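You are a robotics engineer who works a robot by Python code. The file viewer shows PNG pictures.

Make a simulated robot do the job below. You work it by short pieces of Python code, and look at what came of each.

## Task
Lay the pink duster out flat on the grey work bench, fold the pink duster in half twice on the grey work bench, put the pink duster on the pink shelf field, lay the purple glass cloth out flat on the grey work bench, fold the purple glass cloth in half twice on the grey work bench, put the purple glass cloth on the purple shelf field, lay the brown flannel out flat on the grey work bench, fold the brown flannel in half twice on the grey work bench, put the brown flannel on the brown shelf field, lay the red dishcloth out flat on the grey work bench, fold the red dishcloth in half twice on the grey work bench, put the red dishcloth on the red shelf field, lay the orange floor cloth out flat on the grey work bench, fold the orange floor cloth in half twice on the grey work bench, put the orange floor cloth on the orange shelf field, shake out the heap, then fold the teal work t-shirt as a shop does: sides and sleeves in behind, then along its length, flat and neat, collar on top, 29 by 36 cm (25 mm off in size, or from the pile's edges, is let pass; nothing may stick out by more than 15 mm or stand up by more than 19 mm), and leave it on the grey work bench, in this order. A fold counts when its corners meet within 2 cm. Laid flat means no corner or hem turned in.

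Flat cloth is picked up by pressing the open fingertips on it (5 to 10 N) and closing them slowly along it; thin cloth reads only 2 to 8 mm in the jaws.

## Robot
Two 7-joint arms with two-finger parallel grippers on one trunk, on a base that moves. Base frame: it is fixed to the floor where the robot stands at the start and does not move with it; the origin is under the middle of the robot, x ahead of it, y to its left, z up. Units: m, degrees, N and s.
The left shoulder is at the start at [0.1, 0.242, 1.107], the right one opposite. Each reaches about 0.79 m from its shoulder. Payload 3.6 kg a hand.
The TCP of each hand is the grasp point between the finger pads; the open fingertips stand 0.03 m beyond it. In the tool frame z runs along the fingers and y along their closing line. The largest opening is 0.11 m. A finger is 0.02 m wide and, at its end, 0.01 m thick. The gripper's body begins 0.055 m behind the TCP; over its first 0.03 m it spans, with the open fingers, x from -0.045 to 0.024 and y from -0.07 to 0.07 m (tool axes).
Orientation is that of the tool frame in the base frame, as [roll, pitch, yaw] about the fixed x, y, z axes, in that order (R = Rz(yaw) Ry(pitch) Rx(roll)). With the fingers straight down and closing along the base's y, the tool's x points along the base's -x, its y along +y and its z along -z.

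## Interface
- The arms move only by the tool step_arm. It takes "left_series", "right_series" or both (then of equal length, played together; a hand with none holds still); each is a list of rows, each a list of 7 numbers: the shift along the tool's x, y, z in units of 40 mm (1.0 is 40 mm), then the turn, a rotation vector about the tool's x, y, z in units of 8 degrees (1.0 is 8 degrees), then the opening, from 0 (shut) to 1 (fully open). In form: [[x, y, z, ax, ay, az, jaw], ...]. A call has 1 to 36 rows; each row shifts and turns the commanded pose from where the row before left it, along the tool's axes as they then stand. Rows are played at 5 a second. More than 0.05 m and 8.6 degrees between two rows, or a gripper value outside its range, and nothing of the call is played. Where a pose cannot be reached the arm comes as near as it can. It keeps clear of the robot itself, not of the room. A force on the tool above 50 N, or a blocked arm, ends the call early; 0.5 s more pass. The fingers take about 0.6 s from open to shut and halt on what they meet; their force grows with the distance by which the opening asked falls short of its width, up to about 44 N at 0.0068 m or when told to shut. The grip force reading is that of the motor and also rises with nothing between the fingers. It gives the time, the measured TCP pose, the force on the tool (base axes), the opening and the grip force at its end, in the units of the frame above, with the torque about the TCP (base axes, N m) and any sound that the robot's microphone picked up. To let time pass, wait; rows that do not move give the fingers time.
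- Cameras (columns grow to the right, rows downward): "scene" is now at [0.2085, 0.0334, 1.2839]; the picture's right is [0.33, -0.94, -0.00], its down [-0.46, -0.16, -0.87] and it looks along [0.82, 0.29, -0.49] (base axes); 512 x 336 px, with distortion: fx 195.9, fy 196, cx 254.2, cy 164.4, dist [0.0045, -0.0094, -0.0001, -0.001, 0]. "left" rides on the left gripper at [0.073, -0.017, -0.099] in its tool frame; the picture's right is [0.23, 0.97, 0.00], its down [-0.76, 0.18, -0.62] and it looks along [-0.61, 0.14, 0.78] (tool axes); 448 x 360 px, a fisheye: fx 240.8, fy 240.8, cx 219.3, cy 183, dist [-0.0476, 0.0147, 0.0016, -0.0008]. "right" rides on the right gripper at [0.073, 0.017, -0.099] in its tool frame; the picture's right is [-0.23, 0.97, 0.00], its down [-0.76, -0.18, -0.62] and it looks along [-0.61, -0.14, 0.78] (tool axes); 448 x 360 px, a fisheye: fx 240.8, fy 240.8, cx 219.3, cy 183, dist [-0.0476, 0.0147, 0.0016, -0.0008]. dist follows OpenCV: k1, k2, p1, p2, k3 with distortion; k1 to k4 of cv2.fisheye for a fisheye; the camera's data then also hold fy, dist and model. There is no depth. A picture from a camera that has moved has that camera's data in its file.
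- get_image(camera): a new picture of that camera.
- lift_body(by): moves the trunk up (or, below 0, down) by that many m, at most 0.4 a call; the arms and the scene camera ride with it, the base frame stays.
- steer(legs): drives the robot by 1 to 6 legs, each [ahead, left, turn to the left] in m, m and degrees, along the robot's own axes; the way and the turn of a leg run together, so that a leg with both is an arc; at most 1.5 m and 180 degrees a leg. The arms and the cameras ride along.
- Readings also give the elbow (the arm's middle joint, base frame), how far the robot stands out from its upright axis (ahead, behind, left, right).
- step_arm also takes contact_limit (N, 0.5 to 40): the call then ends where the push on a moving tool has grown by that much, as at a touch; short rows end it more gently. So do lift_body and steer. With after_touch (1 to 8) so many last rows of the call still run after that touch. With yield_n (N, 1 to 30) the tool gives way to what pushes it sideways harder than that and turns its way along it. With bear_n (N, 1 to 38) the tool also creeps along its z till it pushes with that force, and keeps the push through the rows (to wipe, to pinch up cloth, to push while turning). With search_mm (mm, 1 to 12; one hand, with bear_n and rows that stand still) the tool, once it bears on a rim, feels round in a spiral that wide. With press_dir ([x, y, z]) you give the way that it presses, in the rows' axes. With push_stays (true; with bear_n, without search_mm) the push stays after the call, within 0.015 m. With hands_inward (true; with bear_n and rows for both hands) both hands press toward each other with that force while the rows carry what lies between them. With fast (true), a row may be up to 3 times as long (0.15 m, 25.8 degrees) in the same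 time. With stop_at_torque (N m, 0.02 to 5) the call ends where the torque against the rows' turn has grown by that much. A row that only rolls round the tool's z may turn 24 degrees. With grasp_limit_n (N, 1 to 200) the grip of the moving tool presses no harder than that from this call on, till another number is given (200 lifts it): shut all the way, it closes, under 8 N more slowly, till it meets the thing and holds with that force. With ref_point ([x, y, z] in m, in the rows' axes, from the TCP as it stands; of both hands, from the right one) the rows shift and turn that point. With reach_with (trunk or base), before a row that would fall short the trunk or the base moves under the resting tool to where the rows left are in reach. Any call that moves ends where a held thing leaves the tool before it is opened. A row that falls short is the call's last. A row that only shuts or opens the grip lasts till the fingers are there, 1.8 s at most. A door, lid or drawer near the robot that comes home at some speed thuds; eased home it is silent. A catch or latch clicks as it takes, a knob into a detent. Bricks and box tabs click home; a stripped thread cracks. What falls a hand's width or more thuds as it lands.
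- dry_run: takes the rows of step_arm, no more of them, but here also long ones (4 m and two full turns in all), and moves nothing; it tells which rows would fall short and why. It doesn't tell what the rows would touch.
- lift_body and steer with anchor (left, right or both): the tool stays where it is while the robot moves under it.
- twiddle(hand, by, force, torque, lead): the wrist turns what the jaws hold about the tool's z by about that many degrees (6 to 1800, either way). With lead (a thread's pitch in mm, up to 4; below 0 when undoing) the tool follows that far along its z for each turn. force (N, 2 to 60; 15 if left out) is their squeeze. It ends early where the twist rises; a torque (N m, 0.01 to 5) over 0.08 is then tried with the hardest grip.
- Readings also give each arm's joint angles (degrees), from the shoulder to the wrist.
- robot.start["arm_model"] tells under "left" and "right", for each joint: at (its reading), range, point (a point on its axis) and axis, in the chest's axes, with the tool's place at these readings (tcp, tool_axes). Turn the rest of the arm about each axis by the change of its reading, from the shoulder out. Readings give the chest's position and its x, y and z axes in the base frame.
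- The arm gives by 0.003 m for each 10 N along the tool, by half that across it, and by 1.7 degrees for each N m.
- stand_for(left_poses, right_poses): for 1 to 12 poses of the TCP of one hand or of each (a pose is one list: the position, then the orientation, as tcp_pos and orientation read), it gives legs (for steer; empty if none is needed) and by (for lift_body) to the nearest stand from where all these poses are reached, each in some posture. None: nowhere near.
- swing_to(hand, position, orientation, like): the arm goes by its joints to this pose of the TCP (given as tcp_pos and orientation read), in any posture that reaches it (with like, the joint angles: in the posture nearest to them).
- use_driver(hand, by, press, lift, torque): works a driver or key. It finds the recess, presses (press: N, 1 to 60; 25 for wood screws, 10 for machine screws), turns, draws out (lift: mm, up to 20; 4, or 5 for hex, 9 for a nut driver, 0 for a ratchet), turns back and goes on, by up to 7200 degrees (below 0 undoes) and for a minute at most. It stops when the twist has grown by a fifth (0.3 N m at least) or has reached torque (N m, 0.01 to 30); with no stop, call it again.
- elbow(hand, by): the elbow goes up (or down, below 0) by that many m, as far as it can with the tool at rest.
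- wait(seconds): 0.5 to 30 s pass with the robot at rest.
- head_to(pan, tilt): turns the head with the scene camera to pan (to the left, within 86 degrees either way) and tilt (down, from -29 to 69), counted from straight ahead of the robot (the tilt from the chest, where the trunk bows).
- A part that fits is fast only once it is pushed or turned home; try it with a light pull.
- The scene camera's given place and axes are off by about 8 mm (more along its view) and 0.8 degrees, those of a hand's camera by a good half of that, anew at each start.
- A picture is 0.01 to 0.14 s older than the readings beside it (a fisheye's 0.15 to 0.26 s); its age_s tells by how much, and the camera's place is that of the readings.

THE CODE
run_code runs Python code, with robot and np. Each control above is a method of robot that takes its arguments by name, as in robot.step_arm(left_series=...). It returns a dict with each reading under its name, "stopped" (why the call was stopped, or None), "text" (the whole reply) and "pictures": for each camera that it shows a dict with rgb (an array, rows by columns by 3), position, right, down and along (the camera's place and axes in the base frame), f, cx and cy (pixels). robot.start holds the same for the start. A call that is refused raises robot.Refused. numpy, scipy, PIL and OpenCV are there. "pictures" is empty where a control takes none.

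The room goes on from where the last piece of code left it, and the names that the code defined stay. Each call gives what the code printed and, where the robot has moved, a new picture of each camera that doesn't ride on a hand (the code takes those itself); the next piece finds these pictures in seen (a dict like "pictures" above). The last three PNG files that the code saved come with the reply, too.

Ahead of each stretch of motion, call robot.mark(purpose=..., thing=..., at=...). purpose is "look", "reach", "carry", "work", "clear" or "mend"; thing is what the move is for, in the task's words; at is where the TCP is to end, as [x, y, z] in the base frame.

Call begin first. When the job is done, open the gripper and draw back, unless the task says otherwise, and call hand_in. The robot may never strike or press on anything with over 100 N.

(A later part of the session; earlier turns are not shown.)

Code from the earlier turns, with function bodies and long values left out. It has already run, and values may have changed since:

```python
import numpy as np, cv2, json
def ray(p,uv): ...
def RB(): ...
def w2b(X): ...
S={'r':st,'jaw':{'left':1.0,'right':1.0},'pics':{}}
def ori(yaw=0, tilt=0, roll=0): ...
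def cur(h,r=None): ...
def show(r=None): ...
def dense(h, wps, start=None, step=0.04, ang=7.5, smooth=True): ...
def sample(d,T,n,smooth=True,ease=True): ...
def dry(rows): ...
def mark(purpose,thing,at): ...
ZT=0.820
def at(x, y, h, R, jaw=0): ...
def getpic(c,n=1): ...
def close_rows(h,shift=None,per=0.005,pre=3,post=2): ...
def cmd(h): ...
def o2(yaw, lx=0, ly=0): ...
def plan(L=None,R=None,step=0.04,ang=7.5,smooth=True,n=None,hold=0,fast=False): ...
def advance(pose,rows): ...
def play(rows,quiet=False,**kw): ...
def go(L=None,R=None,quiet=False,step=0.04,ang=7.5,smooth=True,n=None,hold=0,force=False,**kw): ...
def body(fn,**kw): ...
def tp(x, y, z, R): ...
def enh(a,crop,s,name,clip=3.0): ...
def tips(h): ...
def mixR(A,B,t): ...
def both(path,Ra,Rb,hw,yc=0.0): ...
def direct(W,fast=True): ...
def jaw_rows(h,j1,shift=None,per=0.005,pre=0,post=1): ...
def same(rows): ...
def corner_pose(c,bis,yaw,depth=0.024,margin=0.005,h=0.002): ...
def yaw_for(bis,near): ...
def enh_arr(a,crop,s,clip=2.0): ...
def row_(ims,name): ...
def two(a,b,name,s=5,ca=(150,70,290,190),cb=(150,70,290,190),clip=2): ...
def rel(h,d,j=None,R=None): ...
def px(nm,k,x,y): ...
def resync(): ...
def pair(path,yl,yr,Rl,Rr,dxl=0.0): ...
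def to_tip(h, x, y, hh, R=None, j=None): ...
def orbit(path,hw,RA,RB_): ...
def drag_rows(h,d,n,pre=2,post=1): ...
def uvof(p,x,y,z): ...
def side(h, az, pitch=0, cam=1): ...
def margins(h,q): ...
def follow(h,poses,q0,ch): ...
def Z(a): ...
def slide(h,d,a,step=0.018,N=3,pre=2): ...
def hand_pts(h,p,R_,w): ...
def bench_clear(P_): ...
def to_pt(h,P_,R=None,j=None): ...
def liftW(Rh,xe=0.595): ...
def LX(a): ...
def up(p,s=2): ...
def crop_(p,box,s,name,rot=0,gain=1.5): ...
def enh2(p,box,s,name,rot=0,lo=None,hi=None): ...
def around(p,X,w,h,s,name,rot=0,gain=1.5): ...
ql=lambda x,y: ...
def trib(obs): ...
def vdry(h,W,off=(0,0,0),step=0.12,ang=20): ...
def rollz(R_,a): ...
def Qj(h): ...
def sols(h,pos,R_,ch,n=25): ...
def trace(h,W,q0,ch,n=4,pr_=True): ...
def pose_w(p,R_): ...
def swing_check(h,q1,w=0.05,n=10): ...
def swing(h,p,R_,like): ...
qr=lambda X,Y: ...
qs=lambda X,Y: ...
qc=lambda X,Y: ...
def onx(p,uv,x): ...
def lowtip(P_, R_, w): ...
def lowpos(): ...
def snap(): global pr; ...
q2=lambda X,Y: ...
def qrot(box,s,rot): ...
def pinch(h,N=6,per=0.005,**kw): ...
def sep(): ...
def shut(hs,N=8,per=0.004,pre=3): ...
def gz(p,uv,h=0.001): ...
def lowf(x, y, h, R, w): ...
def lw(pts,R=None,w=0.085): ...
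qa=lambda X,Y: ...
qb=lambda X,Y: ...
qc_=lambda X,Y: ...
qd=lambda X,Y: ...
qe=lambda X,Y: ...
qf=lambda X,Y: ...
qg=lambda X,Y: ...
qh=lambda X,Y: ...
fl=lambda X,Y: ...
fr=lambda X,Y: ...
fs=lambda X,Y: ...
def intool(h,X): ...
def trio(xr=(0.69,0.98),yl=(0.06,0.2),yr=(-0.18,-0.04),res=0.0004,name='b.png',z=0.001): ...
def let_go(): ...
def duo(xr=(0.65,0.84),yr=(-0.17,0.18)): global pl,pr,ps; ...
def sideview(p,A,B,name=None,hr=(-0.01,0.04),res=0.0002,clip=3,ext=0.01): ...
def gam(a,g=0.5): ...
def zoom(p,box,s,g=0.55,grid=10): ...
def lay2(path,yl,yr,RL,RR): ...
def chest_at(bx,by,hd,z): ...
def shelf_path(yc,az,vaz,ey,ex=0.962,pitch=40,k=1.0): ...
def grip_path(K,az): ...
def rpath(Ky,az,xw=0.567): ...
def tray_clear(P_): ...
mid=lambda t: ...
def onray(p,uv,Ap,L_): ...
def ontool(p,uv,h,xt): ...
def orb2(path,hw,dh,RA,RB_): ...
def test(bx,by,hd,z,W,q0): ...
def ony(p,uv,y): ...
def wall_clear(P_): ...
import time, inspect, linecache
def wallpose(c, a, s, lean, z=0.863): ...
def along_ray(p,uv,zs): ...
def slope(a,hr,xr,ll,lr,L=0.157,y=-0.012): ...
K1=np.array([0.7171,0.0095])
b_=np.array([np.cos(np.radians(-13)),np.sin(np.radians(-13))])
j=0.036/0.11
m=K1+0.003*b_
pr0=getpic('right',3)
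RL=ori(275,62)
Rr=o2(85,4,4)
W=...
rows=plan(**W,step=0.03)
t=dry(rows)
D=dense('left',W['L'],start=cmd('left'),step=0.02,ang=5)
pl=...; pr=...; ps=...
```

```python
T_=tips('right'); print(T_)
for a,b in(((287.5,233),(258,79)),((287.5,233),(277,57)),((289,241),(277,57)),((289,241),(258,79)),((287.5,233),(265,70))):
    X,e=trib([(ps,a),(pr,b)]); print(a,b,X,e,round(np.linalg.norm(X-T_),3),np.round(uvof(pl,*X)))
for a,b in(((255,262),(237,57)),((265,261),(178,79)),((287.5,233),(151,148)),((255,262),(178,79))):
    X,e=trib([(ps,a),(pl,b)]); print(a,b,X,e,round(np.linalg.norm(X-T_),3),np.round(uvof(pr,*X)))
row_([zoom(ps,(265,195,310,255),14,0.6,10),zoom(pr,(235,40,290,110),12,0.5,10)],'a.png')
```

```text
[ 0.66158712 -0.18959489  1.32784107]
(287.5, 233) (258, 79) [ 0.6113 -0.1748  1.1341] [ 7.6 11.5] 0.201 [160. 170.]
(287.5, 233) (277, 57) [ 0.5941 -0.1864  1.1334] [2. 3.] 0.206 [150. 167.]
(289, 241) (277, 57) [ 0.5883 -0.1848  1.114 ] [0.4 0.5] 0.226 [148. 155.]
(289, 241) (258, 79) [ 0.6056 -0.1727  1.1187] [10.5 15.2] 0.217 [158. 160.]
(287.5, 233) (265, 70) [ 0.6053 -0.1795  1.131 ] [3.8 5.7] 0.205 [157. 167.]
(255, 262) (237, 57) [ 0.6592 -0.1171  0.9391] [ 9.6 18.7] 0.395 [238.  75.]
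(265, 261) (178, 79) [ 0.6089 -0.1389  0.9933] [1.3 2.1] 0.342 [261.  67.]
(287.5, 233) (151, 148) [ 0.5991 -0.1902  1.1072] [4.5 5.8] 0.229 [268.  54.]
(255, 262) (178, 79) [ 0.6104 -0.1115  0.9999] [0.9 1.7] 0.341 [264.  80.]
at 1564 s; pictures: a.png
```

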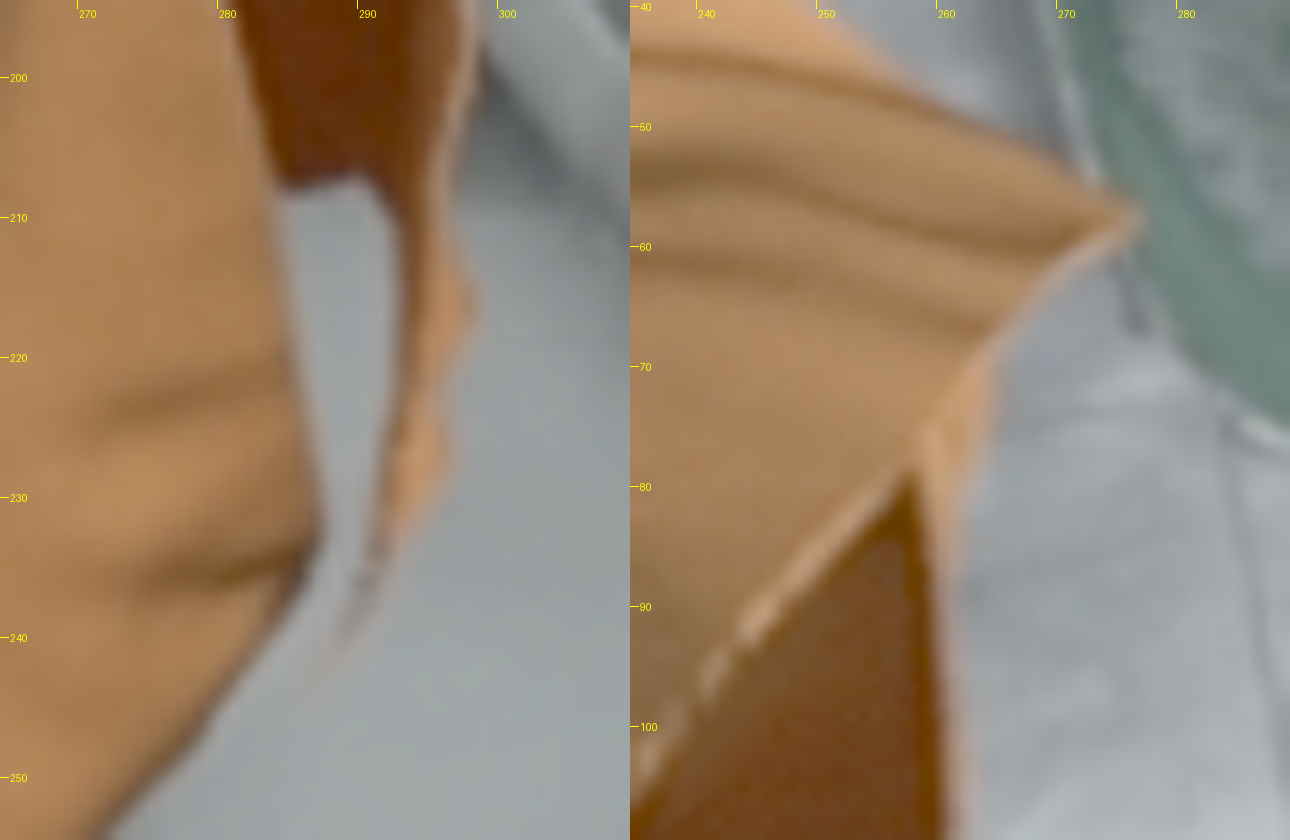

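```python
Rr=o2(10,4,4); RL=ori(285,68)
mark('mend','orange floor cloth',tp(0.66,-0.07,1.0,RL))
go(R=[(tp(0.65,-0.19,1.335,Rr),Rr,0)],L=[(tp(0.635,0.01,1.02,RL),RL,0.42)],ang=5,hold=8,grasp_limit_n=200)
time.sleep(1.0)
ps=getpic('scene',2); pl=getpic('left',2); pr=getpic('right',2)
zoom(ps,(190,110,340,270),6,0.6,10).save('a.png'); zoom(pl,(100,20,360,240),4,0.55,10).save('b.png'); zoom(pr,(140,0,330,170),5,0.5,10).save('c.png')
```

```text
t 1569.1 stopped: None
  left [0.6275 0.0368 1.0316] [-75.7  67.7   0.9] F [-0.8  0.3 -1.3] w 0.046 g 0.1 q [16, 47, -54, 114, -99, 29, 117]
  right [ 0.6485 -0.1933  1.3654] [10.1  4.5  3.4] F [ 0.2 -0.2 -0.1] w 0.0017 g 15.2 q [146, 40, -120, 117, 154, -91, 80]
  base [ 0.293 -0.028] -0.7 chest [ 0.305 -0.029  1.379] bow 1.8 trunk [-0.493, 0.27]
at 1571 s; pictures: scene, a.png, b.png, c.png
```

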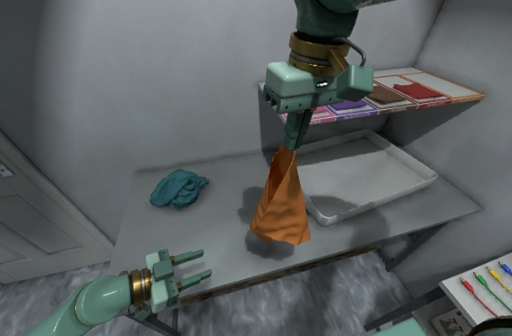

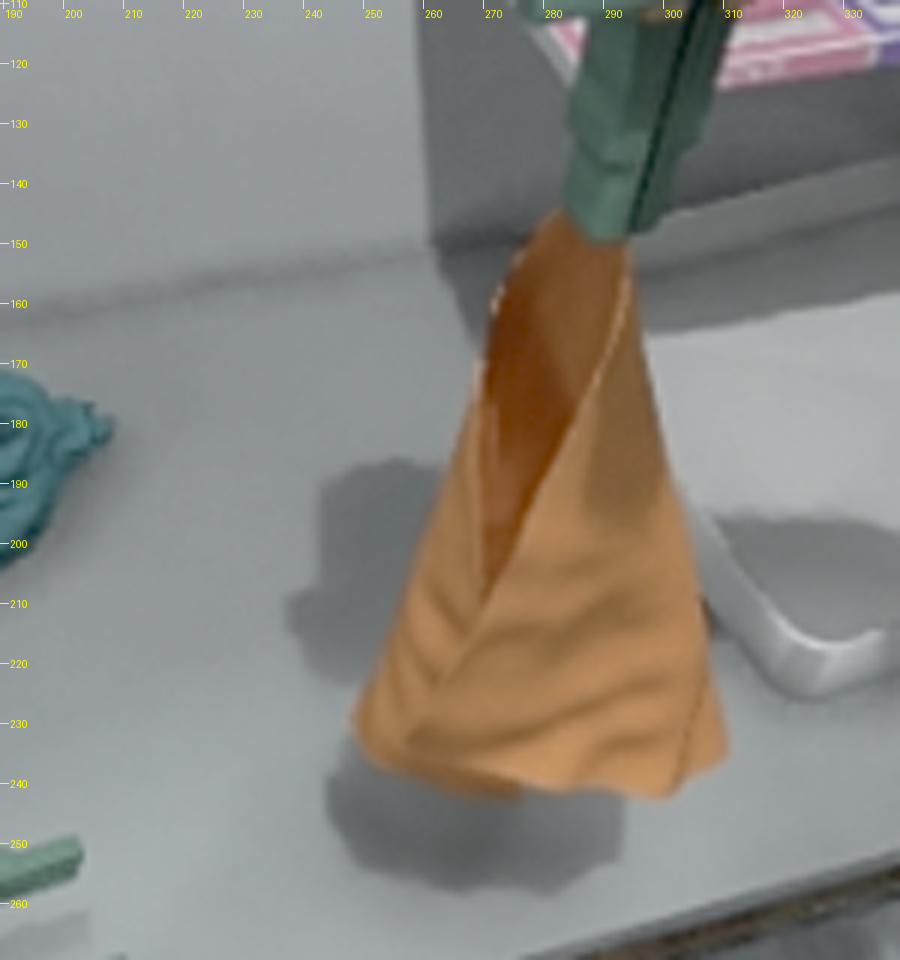

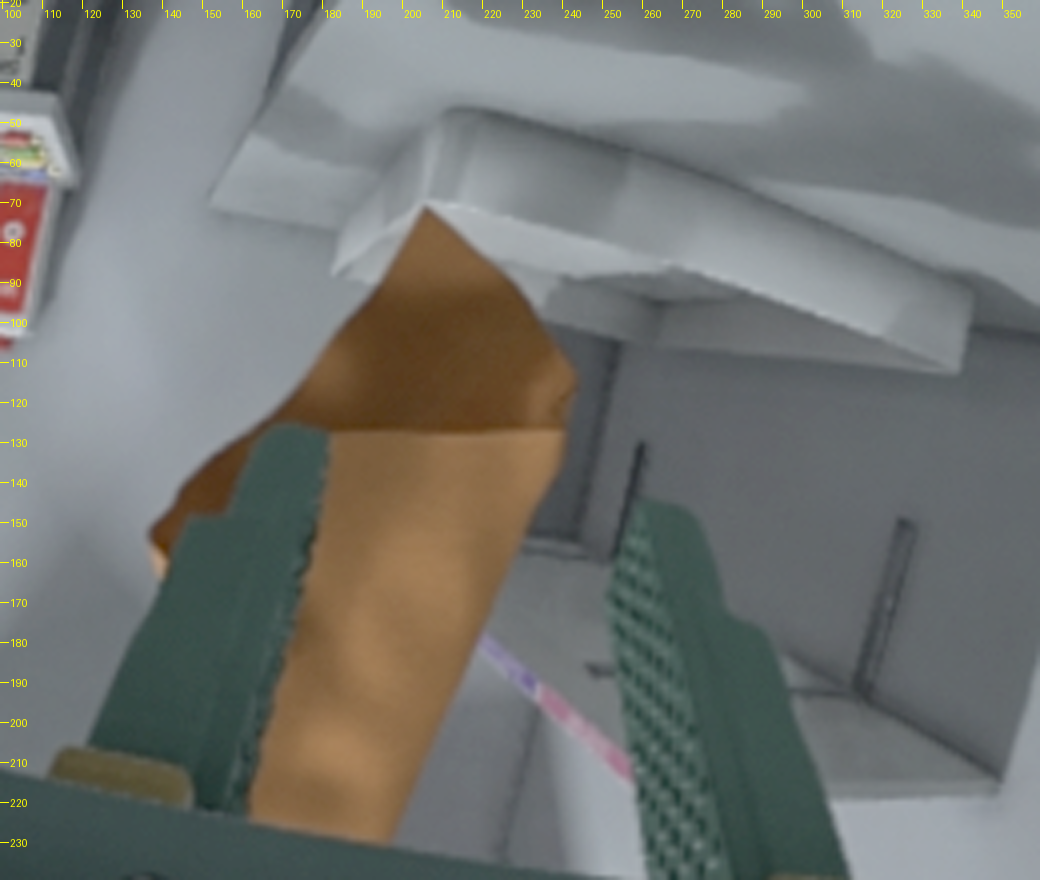

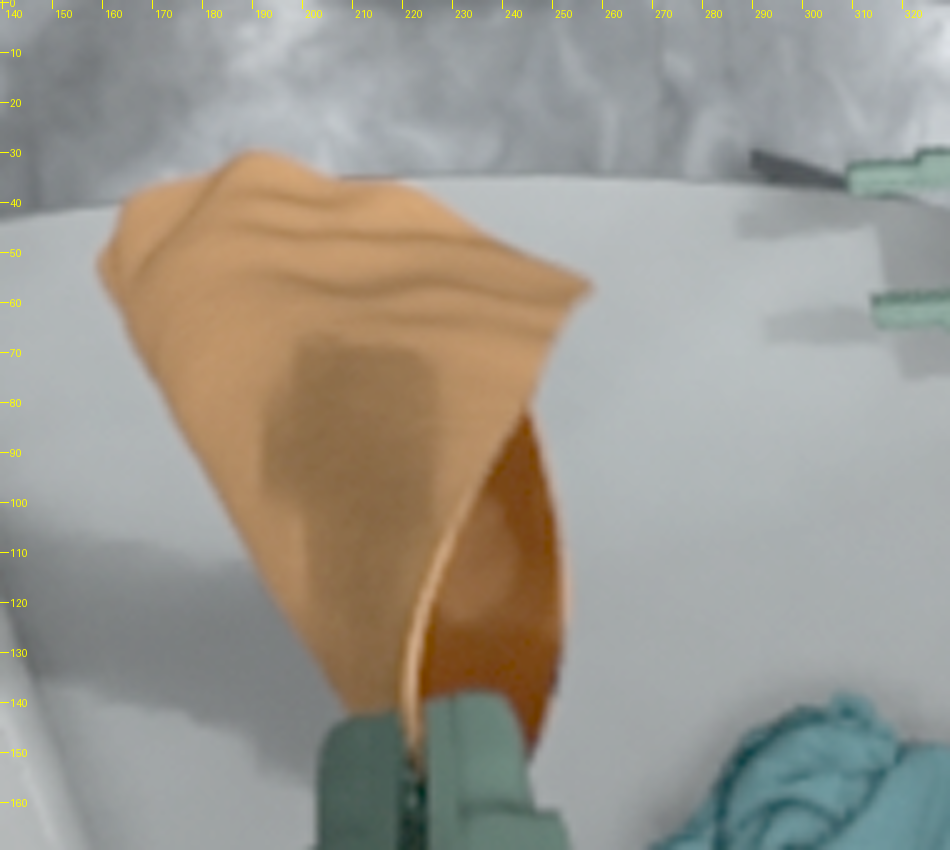

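```python
T_=tips('right'); print(T_)
for a,b in(((276,241.5),(206,71)),((276,241.5),(172,128)),((249,230),(240,127)),((310,235),(137,153)),((265,240),(185,127)),((257,237),(210,127))):
    X,e=trib([(ps,a),(pl,b)]); print(a,b,X,e,round(np.linalg.norm(X-T_),3),np.round(uvof(pr,*X)))
X,e=trib([(pr,(258,57)),(ps,(257,233))]); print('B',X,e,np.round(uvof(pl,*X)))
row_([zoom(ps,(240,195,315,250),13,0.7,10),zoom(pl,(130,100,200,240),6,0.6,10)],'a.png')
```

```text
[ 0.65047112 -0.19111125  1.33554512]
(276, 241.5) (206, 71) [ 0.6729 -0.1993  0.9374] [0.3 0.6] 0.399 [203.  58.]
(276, 241.5) (172, 128) [ 0.6351 -0.1775  1.0269] [0.5 0.9] 0.309 [215.  48.]
(249, 230) (240, 127) [ 0.7016 -0.1169  1.0063] [1.2 3. ] 0.341 [247.  77.]
(310, 235) (137, 153) [ 0.599  -0.251   1.0829] [1.  1.3] 0.265 [166.  37.]
(265, 240) (185, 127) [ 0.6481 -0.1513  1.0217] [0.1 0.2] 0.316 [230.  53.]
(257, 237) (210, 127) [ 0.6705 -0.1327  1.0139] [1.3 3. ] 0.328 [240.  63.]
B [ 0.6353 -0.1206  1.1037] [2.8 1.8] [168. 197.]
at 1571 s; pictures: a.png
```

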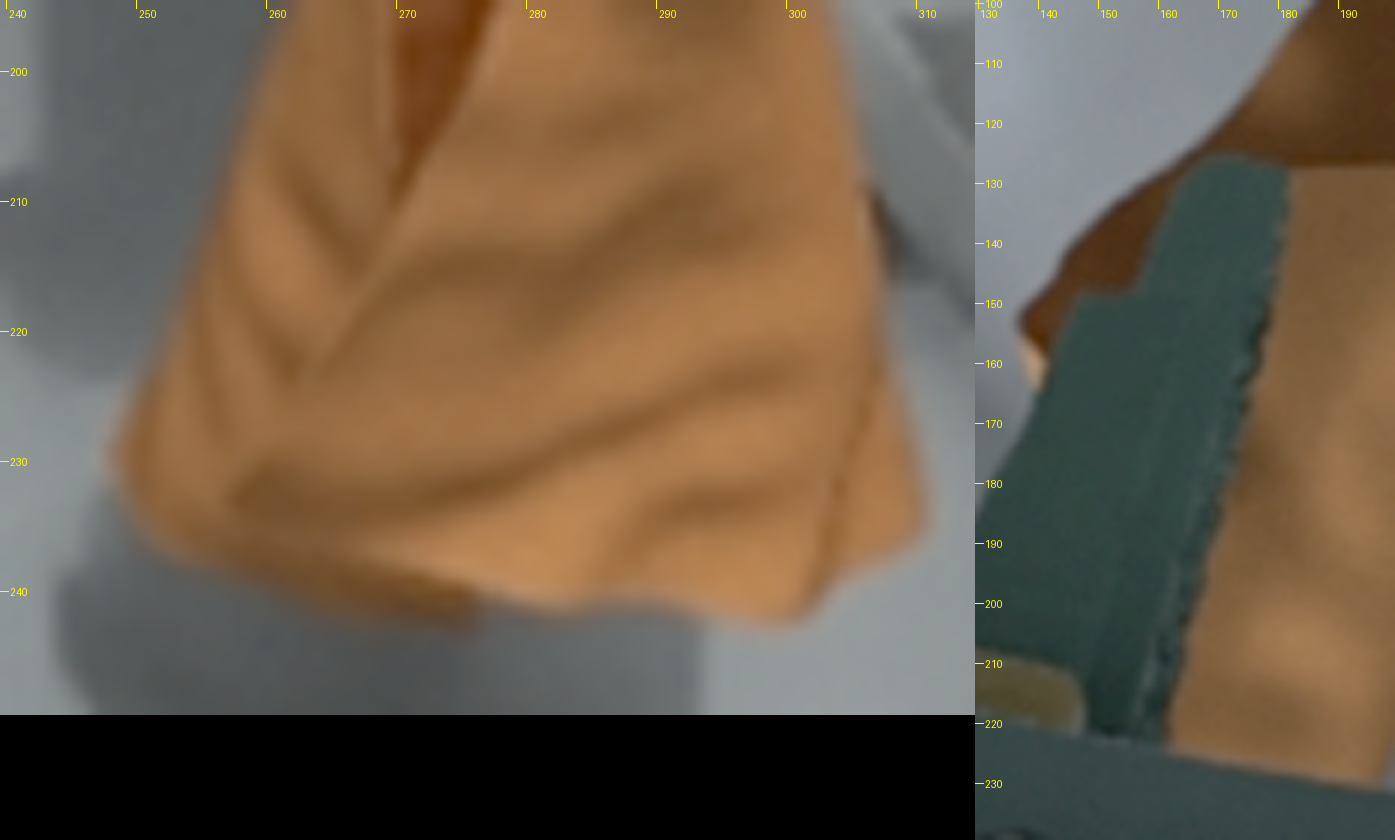

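```python
Rr=o2(215,4,4); RL=ori(272,76)
W=[(tp(0.652,-0.19,1.335,o2(y_,4,4)),o2(y_,4,4),0) for y_ in(78,146,215)]
mark('mend','orange floor cloth',tp(0.66,-0.15,1.03,RL))
go(R=W,L=[(tp(0.64,0.01,1.02,ori(280,71)),ori(280,71),0.42),(tp(0.645,0.0,1.02,ori(276,74)),ori(276,74),0.42),(tp(0.65,-0.02,1.022,RL),RL,0.42)],ang=8,hold=8)
time.sleep(1.0)
ps=getpic('scene',2); pl=getpic('left',2); pr=getpic('right',2)
zoom(ps,(190,110,340,270),6,0.6,10).save('a.png'); zoom(pl,(100,20,360,240),4,0.55,10).save('b.png'); zoom(pr,(140,0,330,170),5,0.5,10).save('c.png')
```

```text
t 1578.5 stopped: None
  left [0.6486 0.0099 1.0291] [-88.1  75.8   0.3] F [-0.1  0.6 -0.1] w 0.046 g 0.1 q [21, 37, -51, 99, -78, 49, 82]
  right [ 0.6501 -0.1937  1.3641] [-145.1   -5.8   -0.9] F [-0.1  0.9 -0.5] w 0.0017 g 15.5 q [106, 43, -72, 117, 158, -132, -89]
  base [ 0.293 -0.028] -0.7 chest [ 0.306 -0.029  1.378] bow 1.8 trunk [-0.493, 0.27]
at 1581 s; pictures: scene, a.png, b.png, c.png
```

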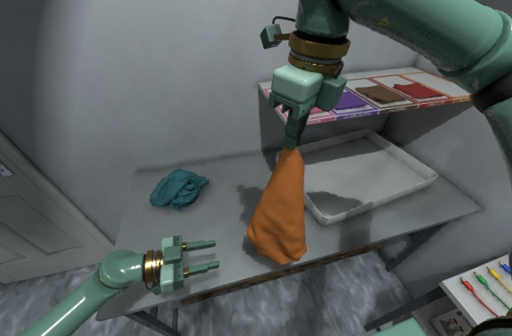

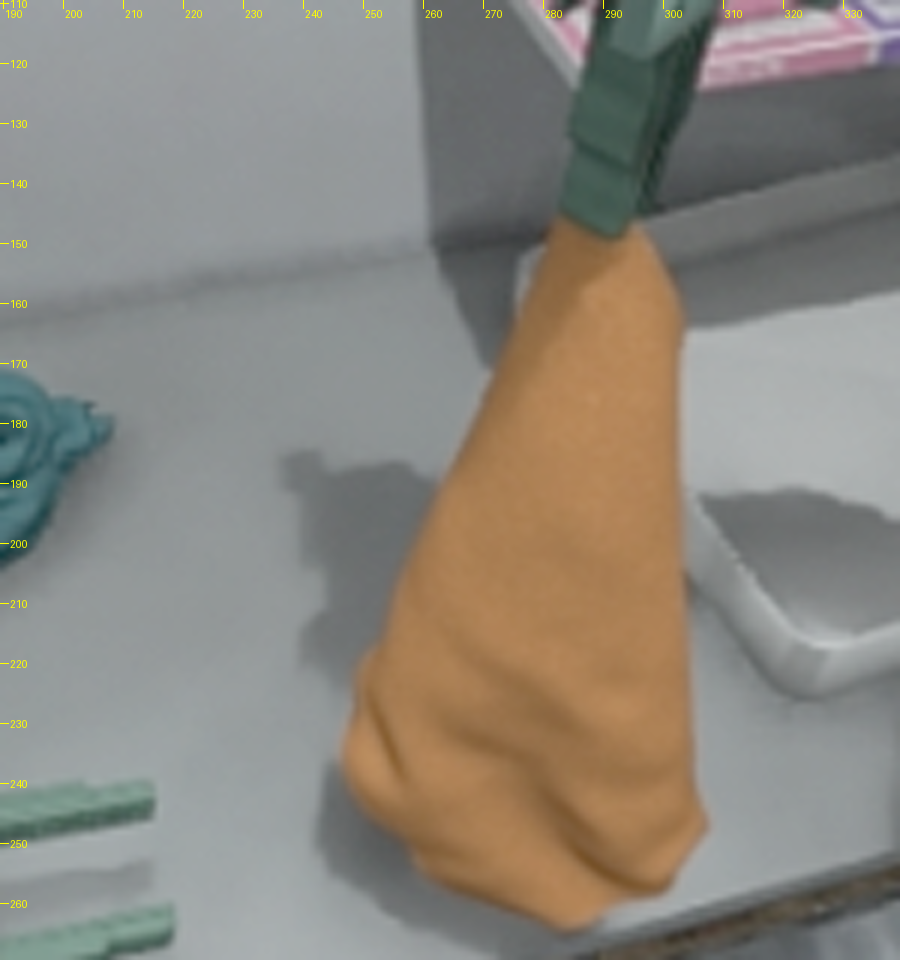

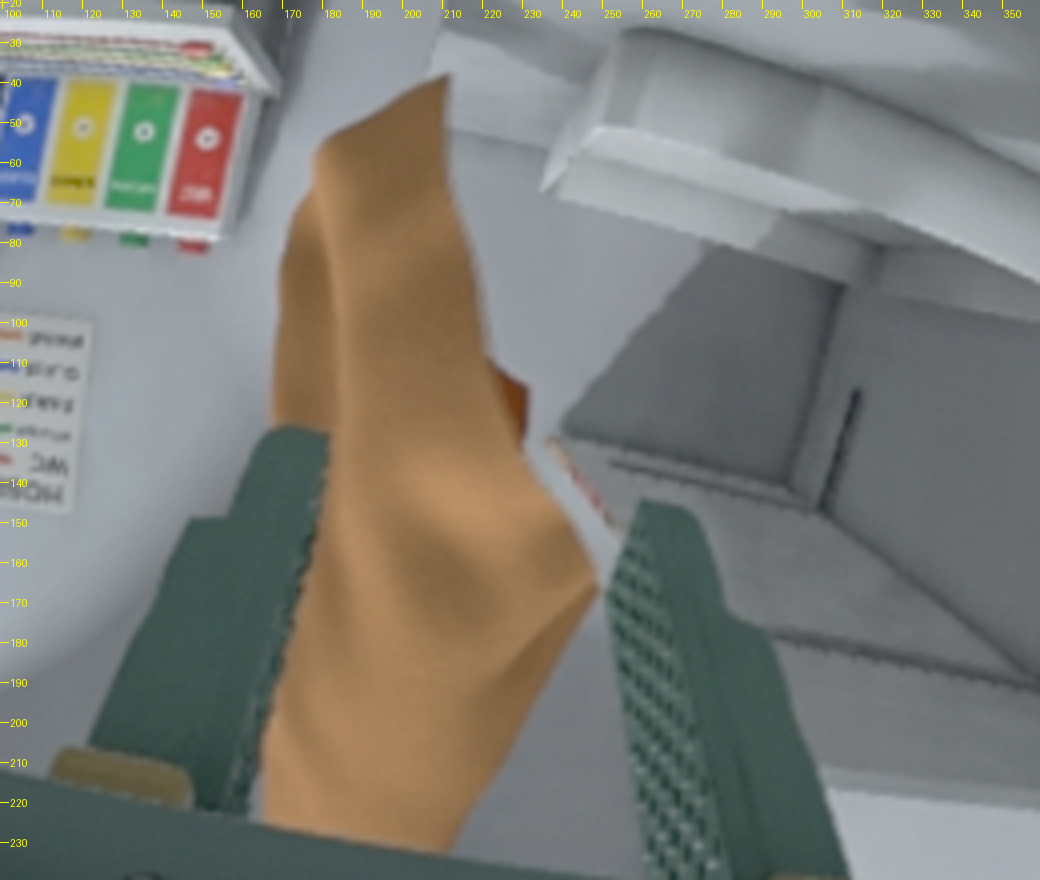

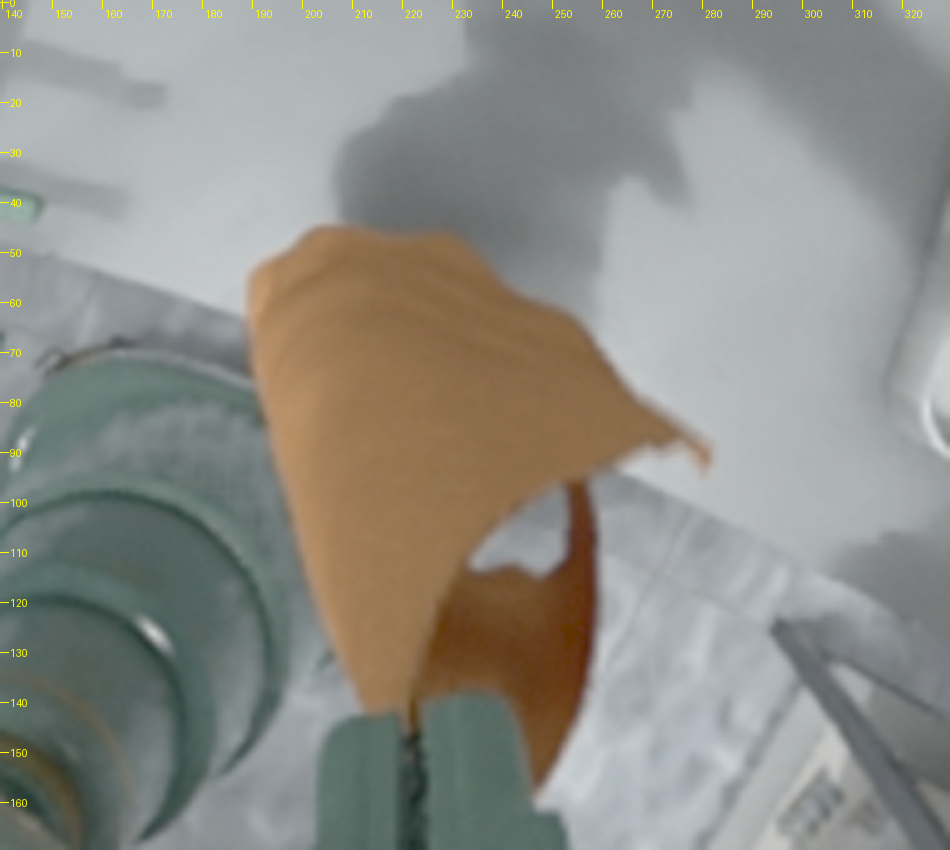

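```python
for z in(1.015,1.027,1.04): print(gz(pl,(231,116),z-ZT))
print(trib([(pl,(211,38)),(ps,(259,252))]),trib([(pl,(249,166)),(pr,(280,91))]),trib([(pl,(249,166)),(pr,(252,63))]))
pl0=pl
A_=np.array([0.678,-0.195,1.027]); RL=ori(243,78); d=RL[:,2]
go(L=[(tp(0.69,-0.06,1.033,ori(256,77)),ori(256,77),0.40),to_pt('left',A_-0.085*d,RL,0.36)],step=0.025,hold=2)
ps=getpic('scene',2); pl=getpic('left',2); pr=getpic('right',2)
zoom(ps,(190,150,340,270),6,0.6,10).save('a.png'); zoom(pl,(100,20,330,240),4.5,0.55,10).save('b.png'); zoom(pr,(140,0,330,170),5,0.5,10).save('c.png')
```

```text
[[ 0.66986567 -0.12929132  1.015     ]]
[[ 0.68655774 -0.22459413  1.027     ]]
[[ 0.70464082 -0.32783884  1.04      ]]
(array([ 0.6422, -0.1355,  0.9417]), array([10.7,  4.1])) (array([ 0.7116, -0.2573,  1.11  ]), array([17.9, 19. ])) (array([ 0.7149, -0.208 ,  1.0913]), array([8.1, 7.3]))
t 1583.5 stopped: None
  left [ 0.7284 -0.0958  1.0493] [-116.3   77.8   -1.1] F [-0.2 -0.9 -0.6] w 0.0399 g 0.0 q [54, 4, -67, 40, -78, 95, 46]
  right [ 0.6502 -0.1938  1.364 ] [-145.1   -5.8   -0.9] F [-0.4  0.6  0.2] w 0.0017 g 15.7 q [106, 43, -72, 117, 158, -132, -89]
  base [ 0.293 -0.028] -0.7 chest [ 0.306 -0.029  1.378] bow 1.8 trunk [-0.493, 0.27]
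at 1584 s; pictures: scene, a.png, b.png, c.png
```

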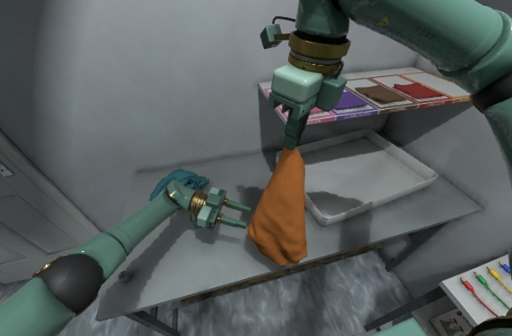

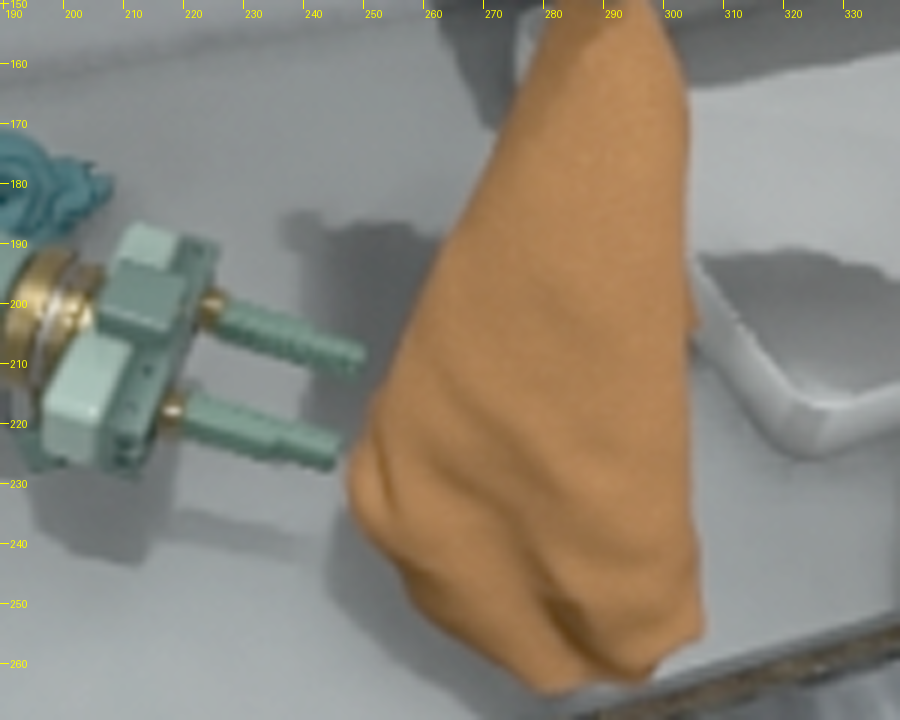

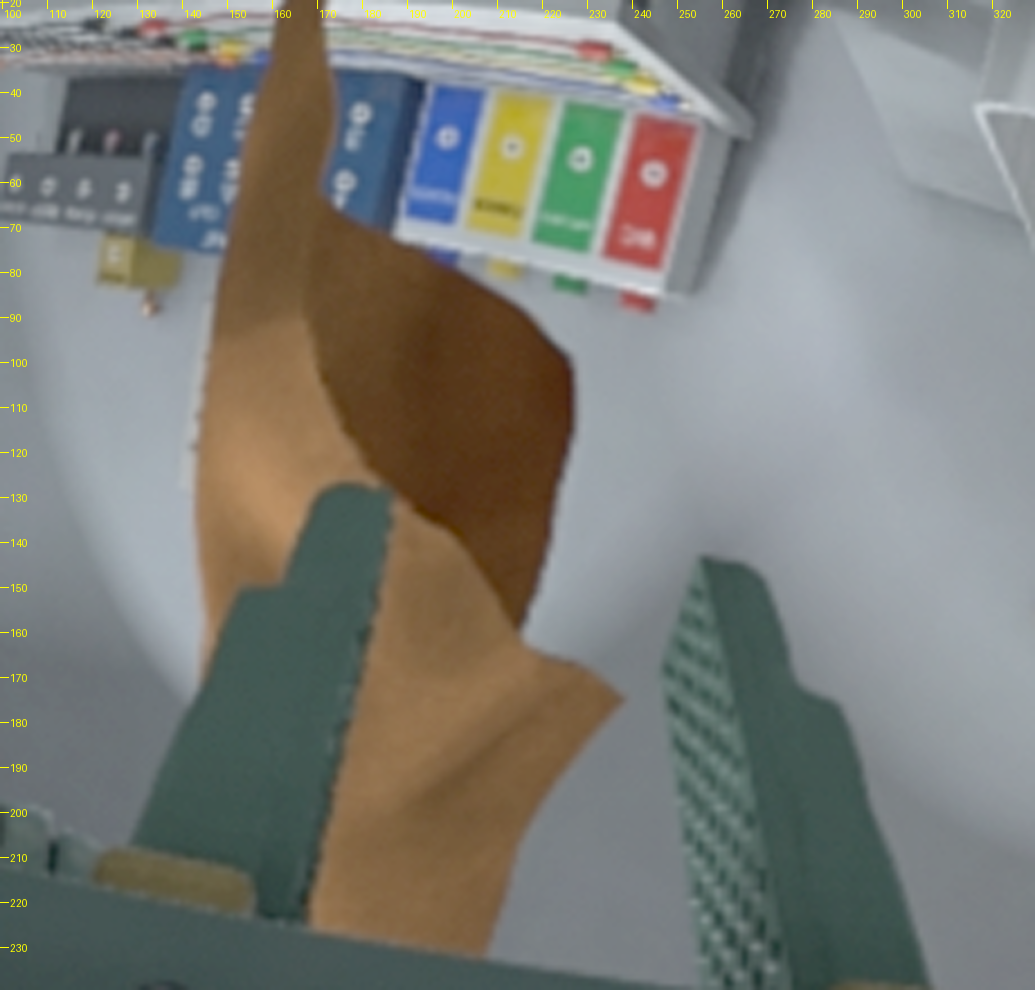

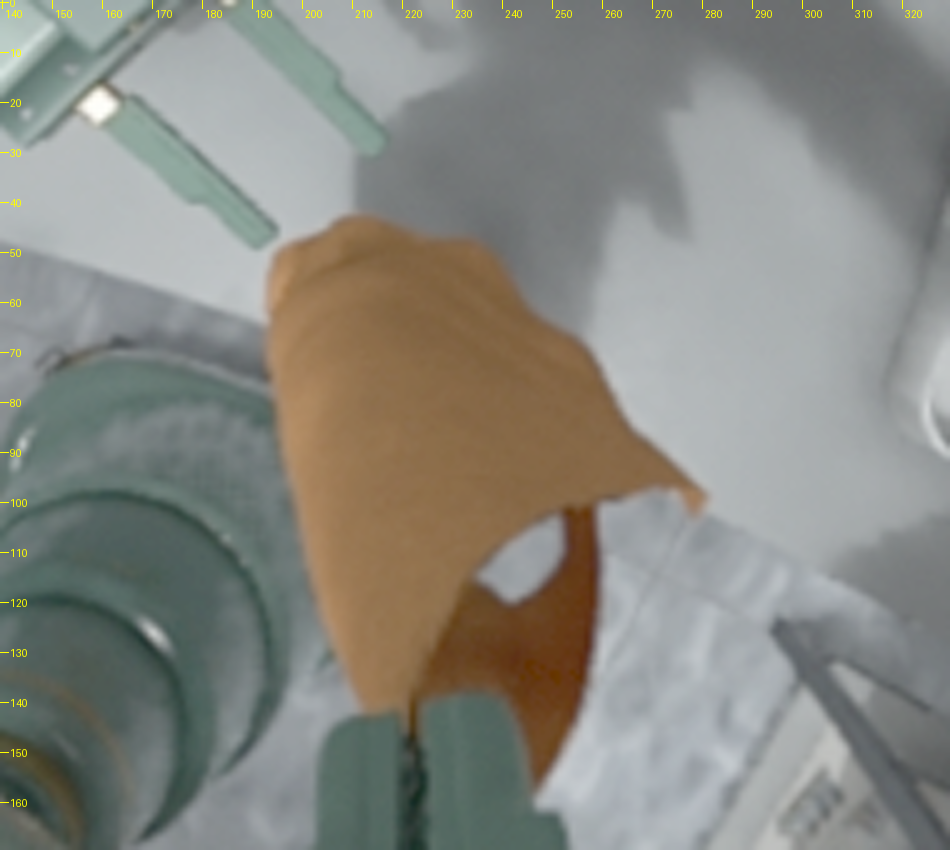

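```python
time.sleep(2.0)
pl=getpic('left',2); pr=getpic('right',2)
row_([zoom(pl,(150,50,260,200),7,0.55,10),zoom(pr,(190,30,300,150),7,0.5,10)],'a.png')
T_=tips('right'); c0=w2b(pl['position']); d_=RB().T@ray(pl,(226.5,100))[0]
for t in np.arange(0.18,0.30,0.015):
    X=c0+t*d_; print(round(t,3),X.round(3),round(np.linalg.norm(X-T_),3),np.round(uvof(pr,*X)),intool('left',X))
print(trib([(pl0,(231,116)),(pl,(226.5,100))]))
```

```text
0.18 [ 0.699 -0.159  1.017] 0.322 [221.  52.] [0.0166 0.0027 0.0453]
0.195 [ 0.693 -0.173  1.019] 0.319 [227.  57.] [0.012  0.0043 0.0595]
0.21 [ 0.688 -0.187  1.02 ] 0.316 [233.  63.] [0.0074 0.0058 0.0737]
0.225 [ 0.682 -0.201  1.022] 0.314 [239.  68.] [0.0028 0.0073 0.0879]
0.24 [ 0.677 -0.215  1.023] 0.313 [245.  74.] [-0.0018  0.0089  0.1021]
0.255 [ 0.671 -0.229  1.025] 0.312 [250.  79.] [-0.0064  0.0104  0.1163]
0.27 [ 0.666 -0.243  1.026] 0.312 [256.  85.] [-0.011   0.012   0.1305]
0.285 [ 0.66  -0.256  1.028] 0.313 [262.  91.] [-0.0156  0.0135  0.1447]
(array([ 0.6823, -0.2003,  1.0228]), array([0.9, 1.2]))
at 1584 s; pictures: a.png
```

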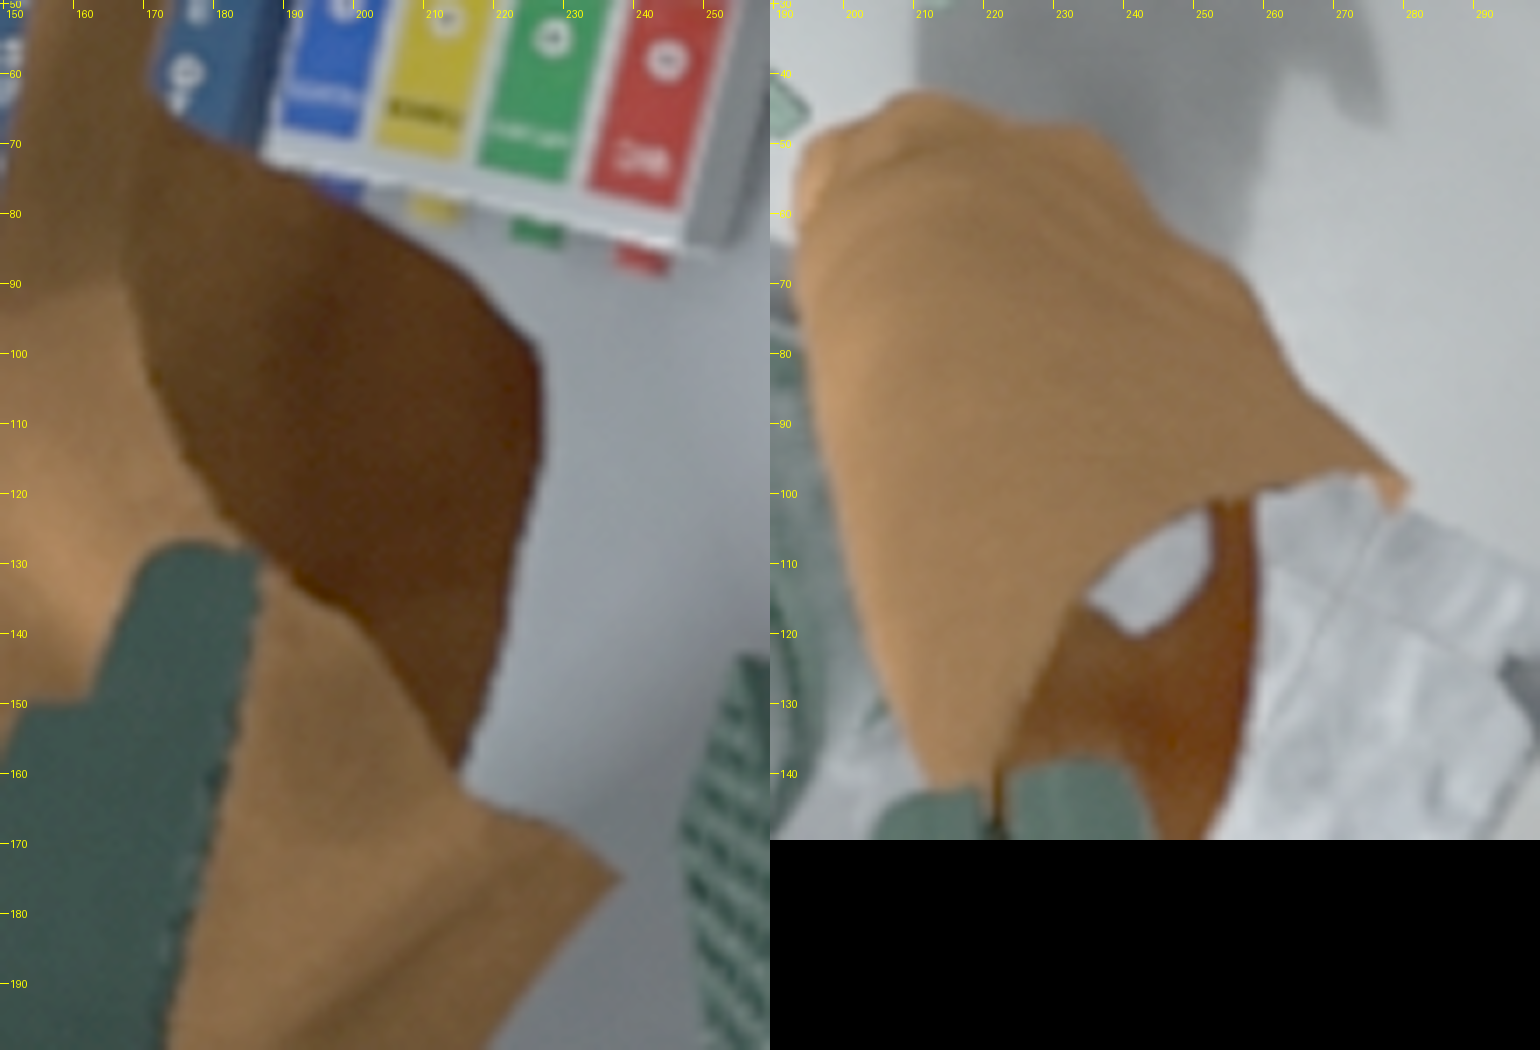

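```python
pl1=pl
R_=cur('left')[1]; sh=R_@np.array([-0.006,0.009,0.062])
go(L=[rel('left',sh,0.36)],step=0.02,hold=3)
pl=getpic('left',2); pr=getpic('right',2); ps=getpic('scene',2)
row_([zoom(pl,(150,50,280,200),6,0.55,10),zoom(pr,(190,30,300,150),7,0.5,10)],'a.png')
```

```text
t 1585.2 stopped: None
  left [ 0.7075 -0.1553  1.0436] [-116.3   77.8   -1.1] F [-0.2  0.4  1. ] w 0.0399 g 0.0 q [52, -3, -67, 38, -78, 89, 49]
  right [ 0.6502 -0.1939  1.3641] [-145.1   -5.8   -0.9] F [ 0.4 -0.2 -0.5] w 0.0017 g 15.1 q [106, 43, -72, 117, 158, -132, -89]
  base [ 0.293 -0.028] -0.7 chest [ 0.306 -0.029  1.378] bow 1.8 trunk [-0.493, 0.27]
at 1586 s; pictures: scene, a.png
```

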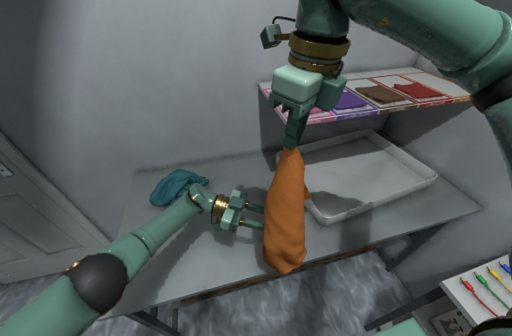

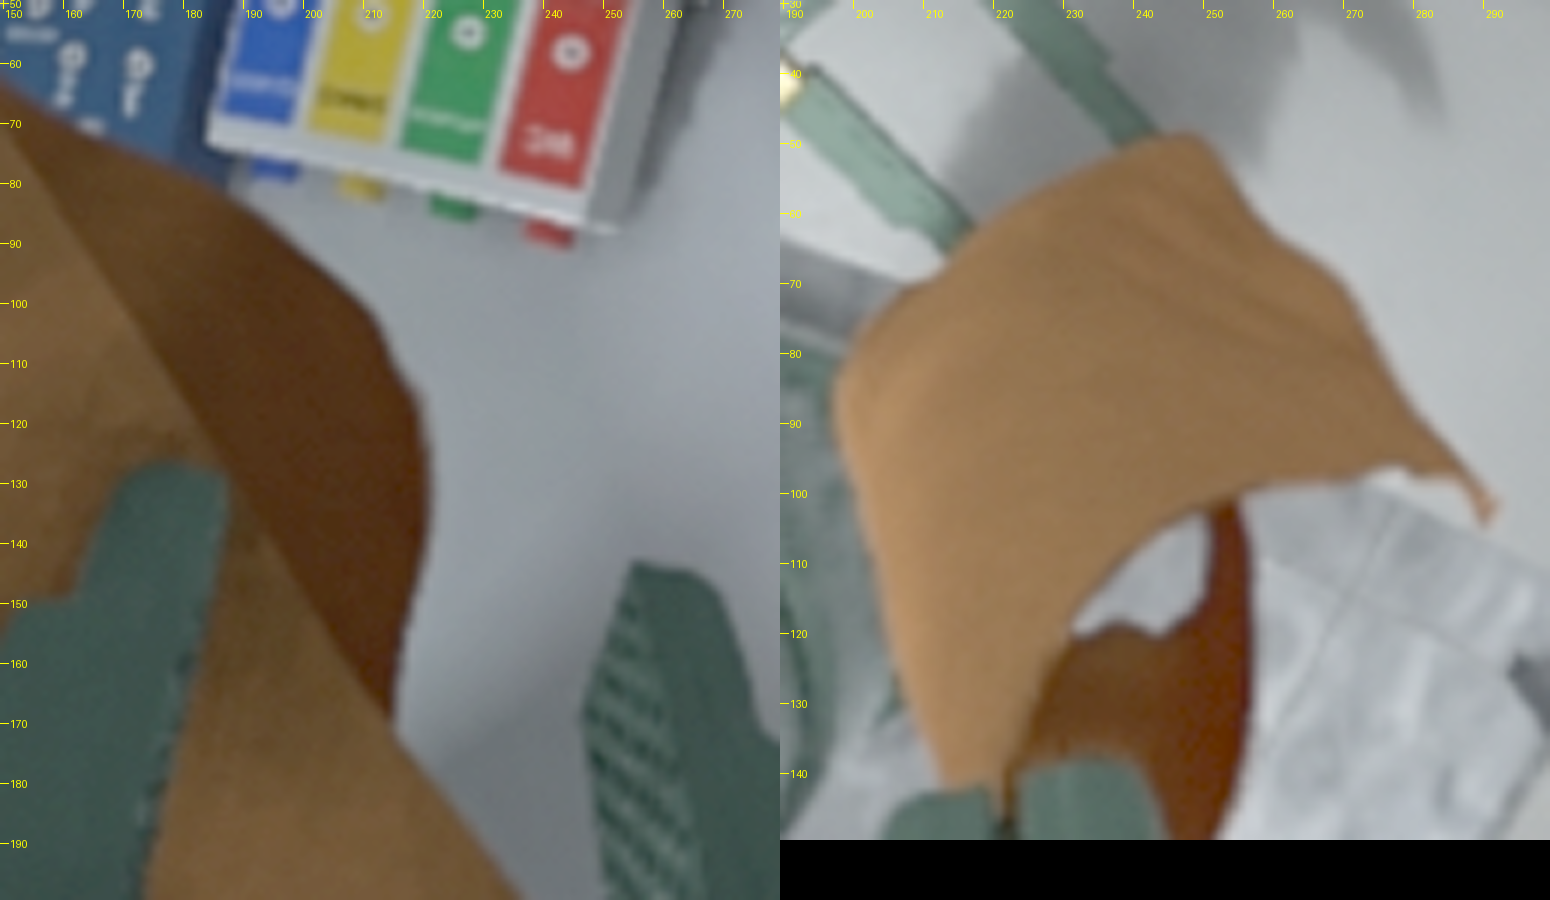

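```python
R_=cur('left')[1]; sh=R_@np.array([0.006,0.002,-0.04])
Rr=o2(252,4,4)
go(L=[rel('left',sh*0.7,0.34),rel('left',sh,0.34)],R=[(tp(0.652,-0.19,1.335,o2(228,4,4)),o2(228,4,4),0),(tp(0.652,-0.19,1.335,Rr),Rr,0)],step=0.015,ang=4,hold=8)
time.sleep(2.0)
pl=getpic('left',2); pr=getpic('right',2); ps=getpic('scene',2)
zoom(ps,(190,150,340,280),6,0.6,10).save('a.png'); zoom(pl,(100,20,330,240),4.5,0.55,10).save('b.png'); zoom(pr,(140,0,330,170),5,0.5,10).save('c.png')
```

```text
t 1590.8 stopped: None
  left [ 0.728  -0.1199  1.0454] [-116.5   77.8   -0.8] F [-0.3 -0.2  0.1] w 0.0382 g 0.0 q [54, -2, -66, 33, -79, 96, 43]
  right [ 0.6502 -0.1937  1.3646] [-108.2   -5.     2.5] F [ 0.4 -0.6 -0.6] w 0.0017 g 16.0 q [105, 42, -71, 116, 159, -133, -124]
  base [ 0.293 -0.028] -0.7 chest [ 0.304 -0.03   1.379] bow 1.8 trunk [-0.493, 0.27]
at 1594 s; pictures: scene, a.png, b.png, c.png
```

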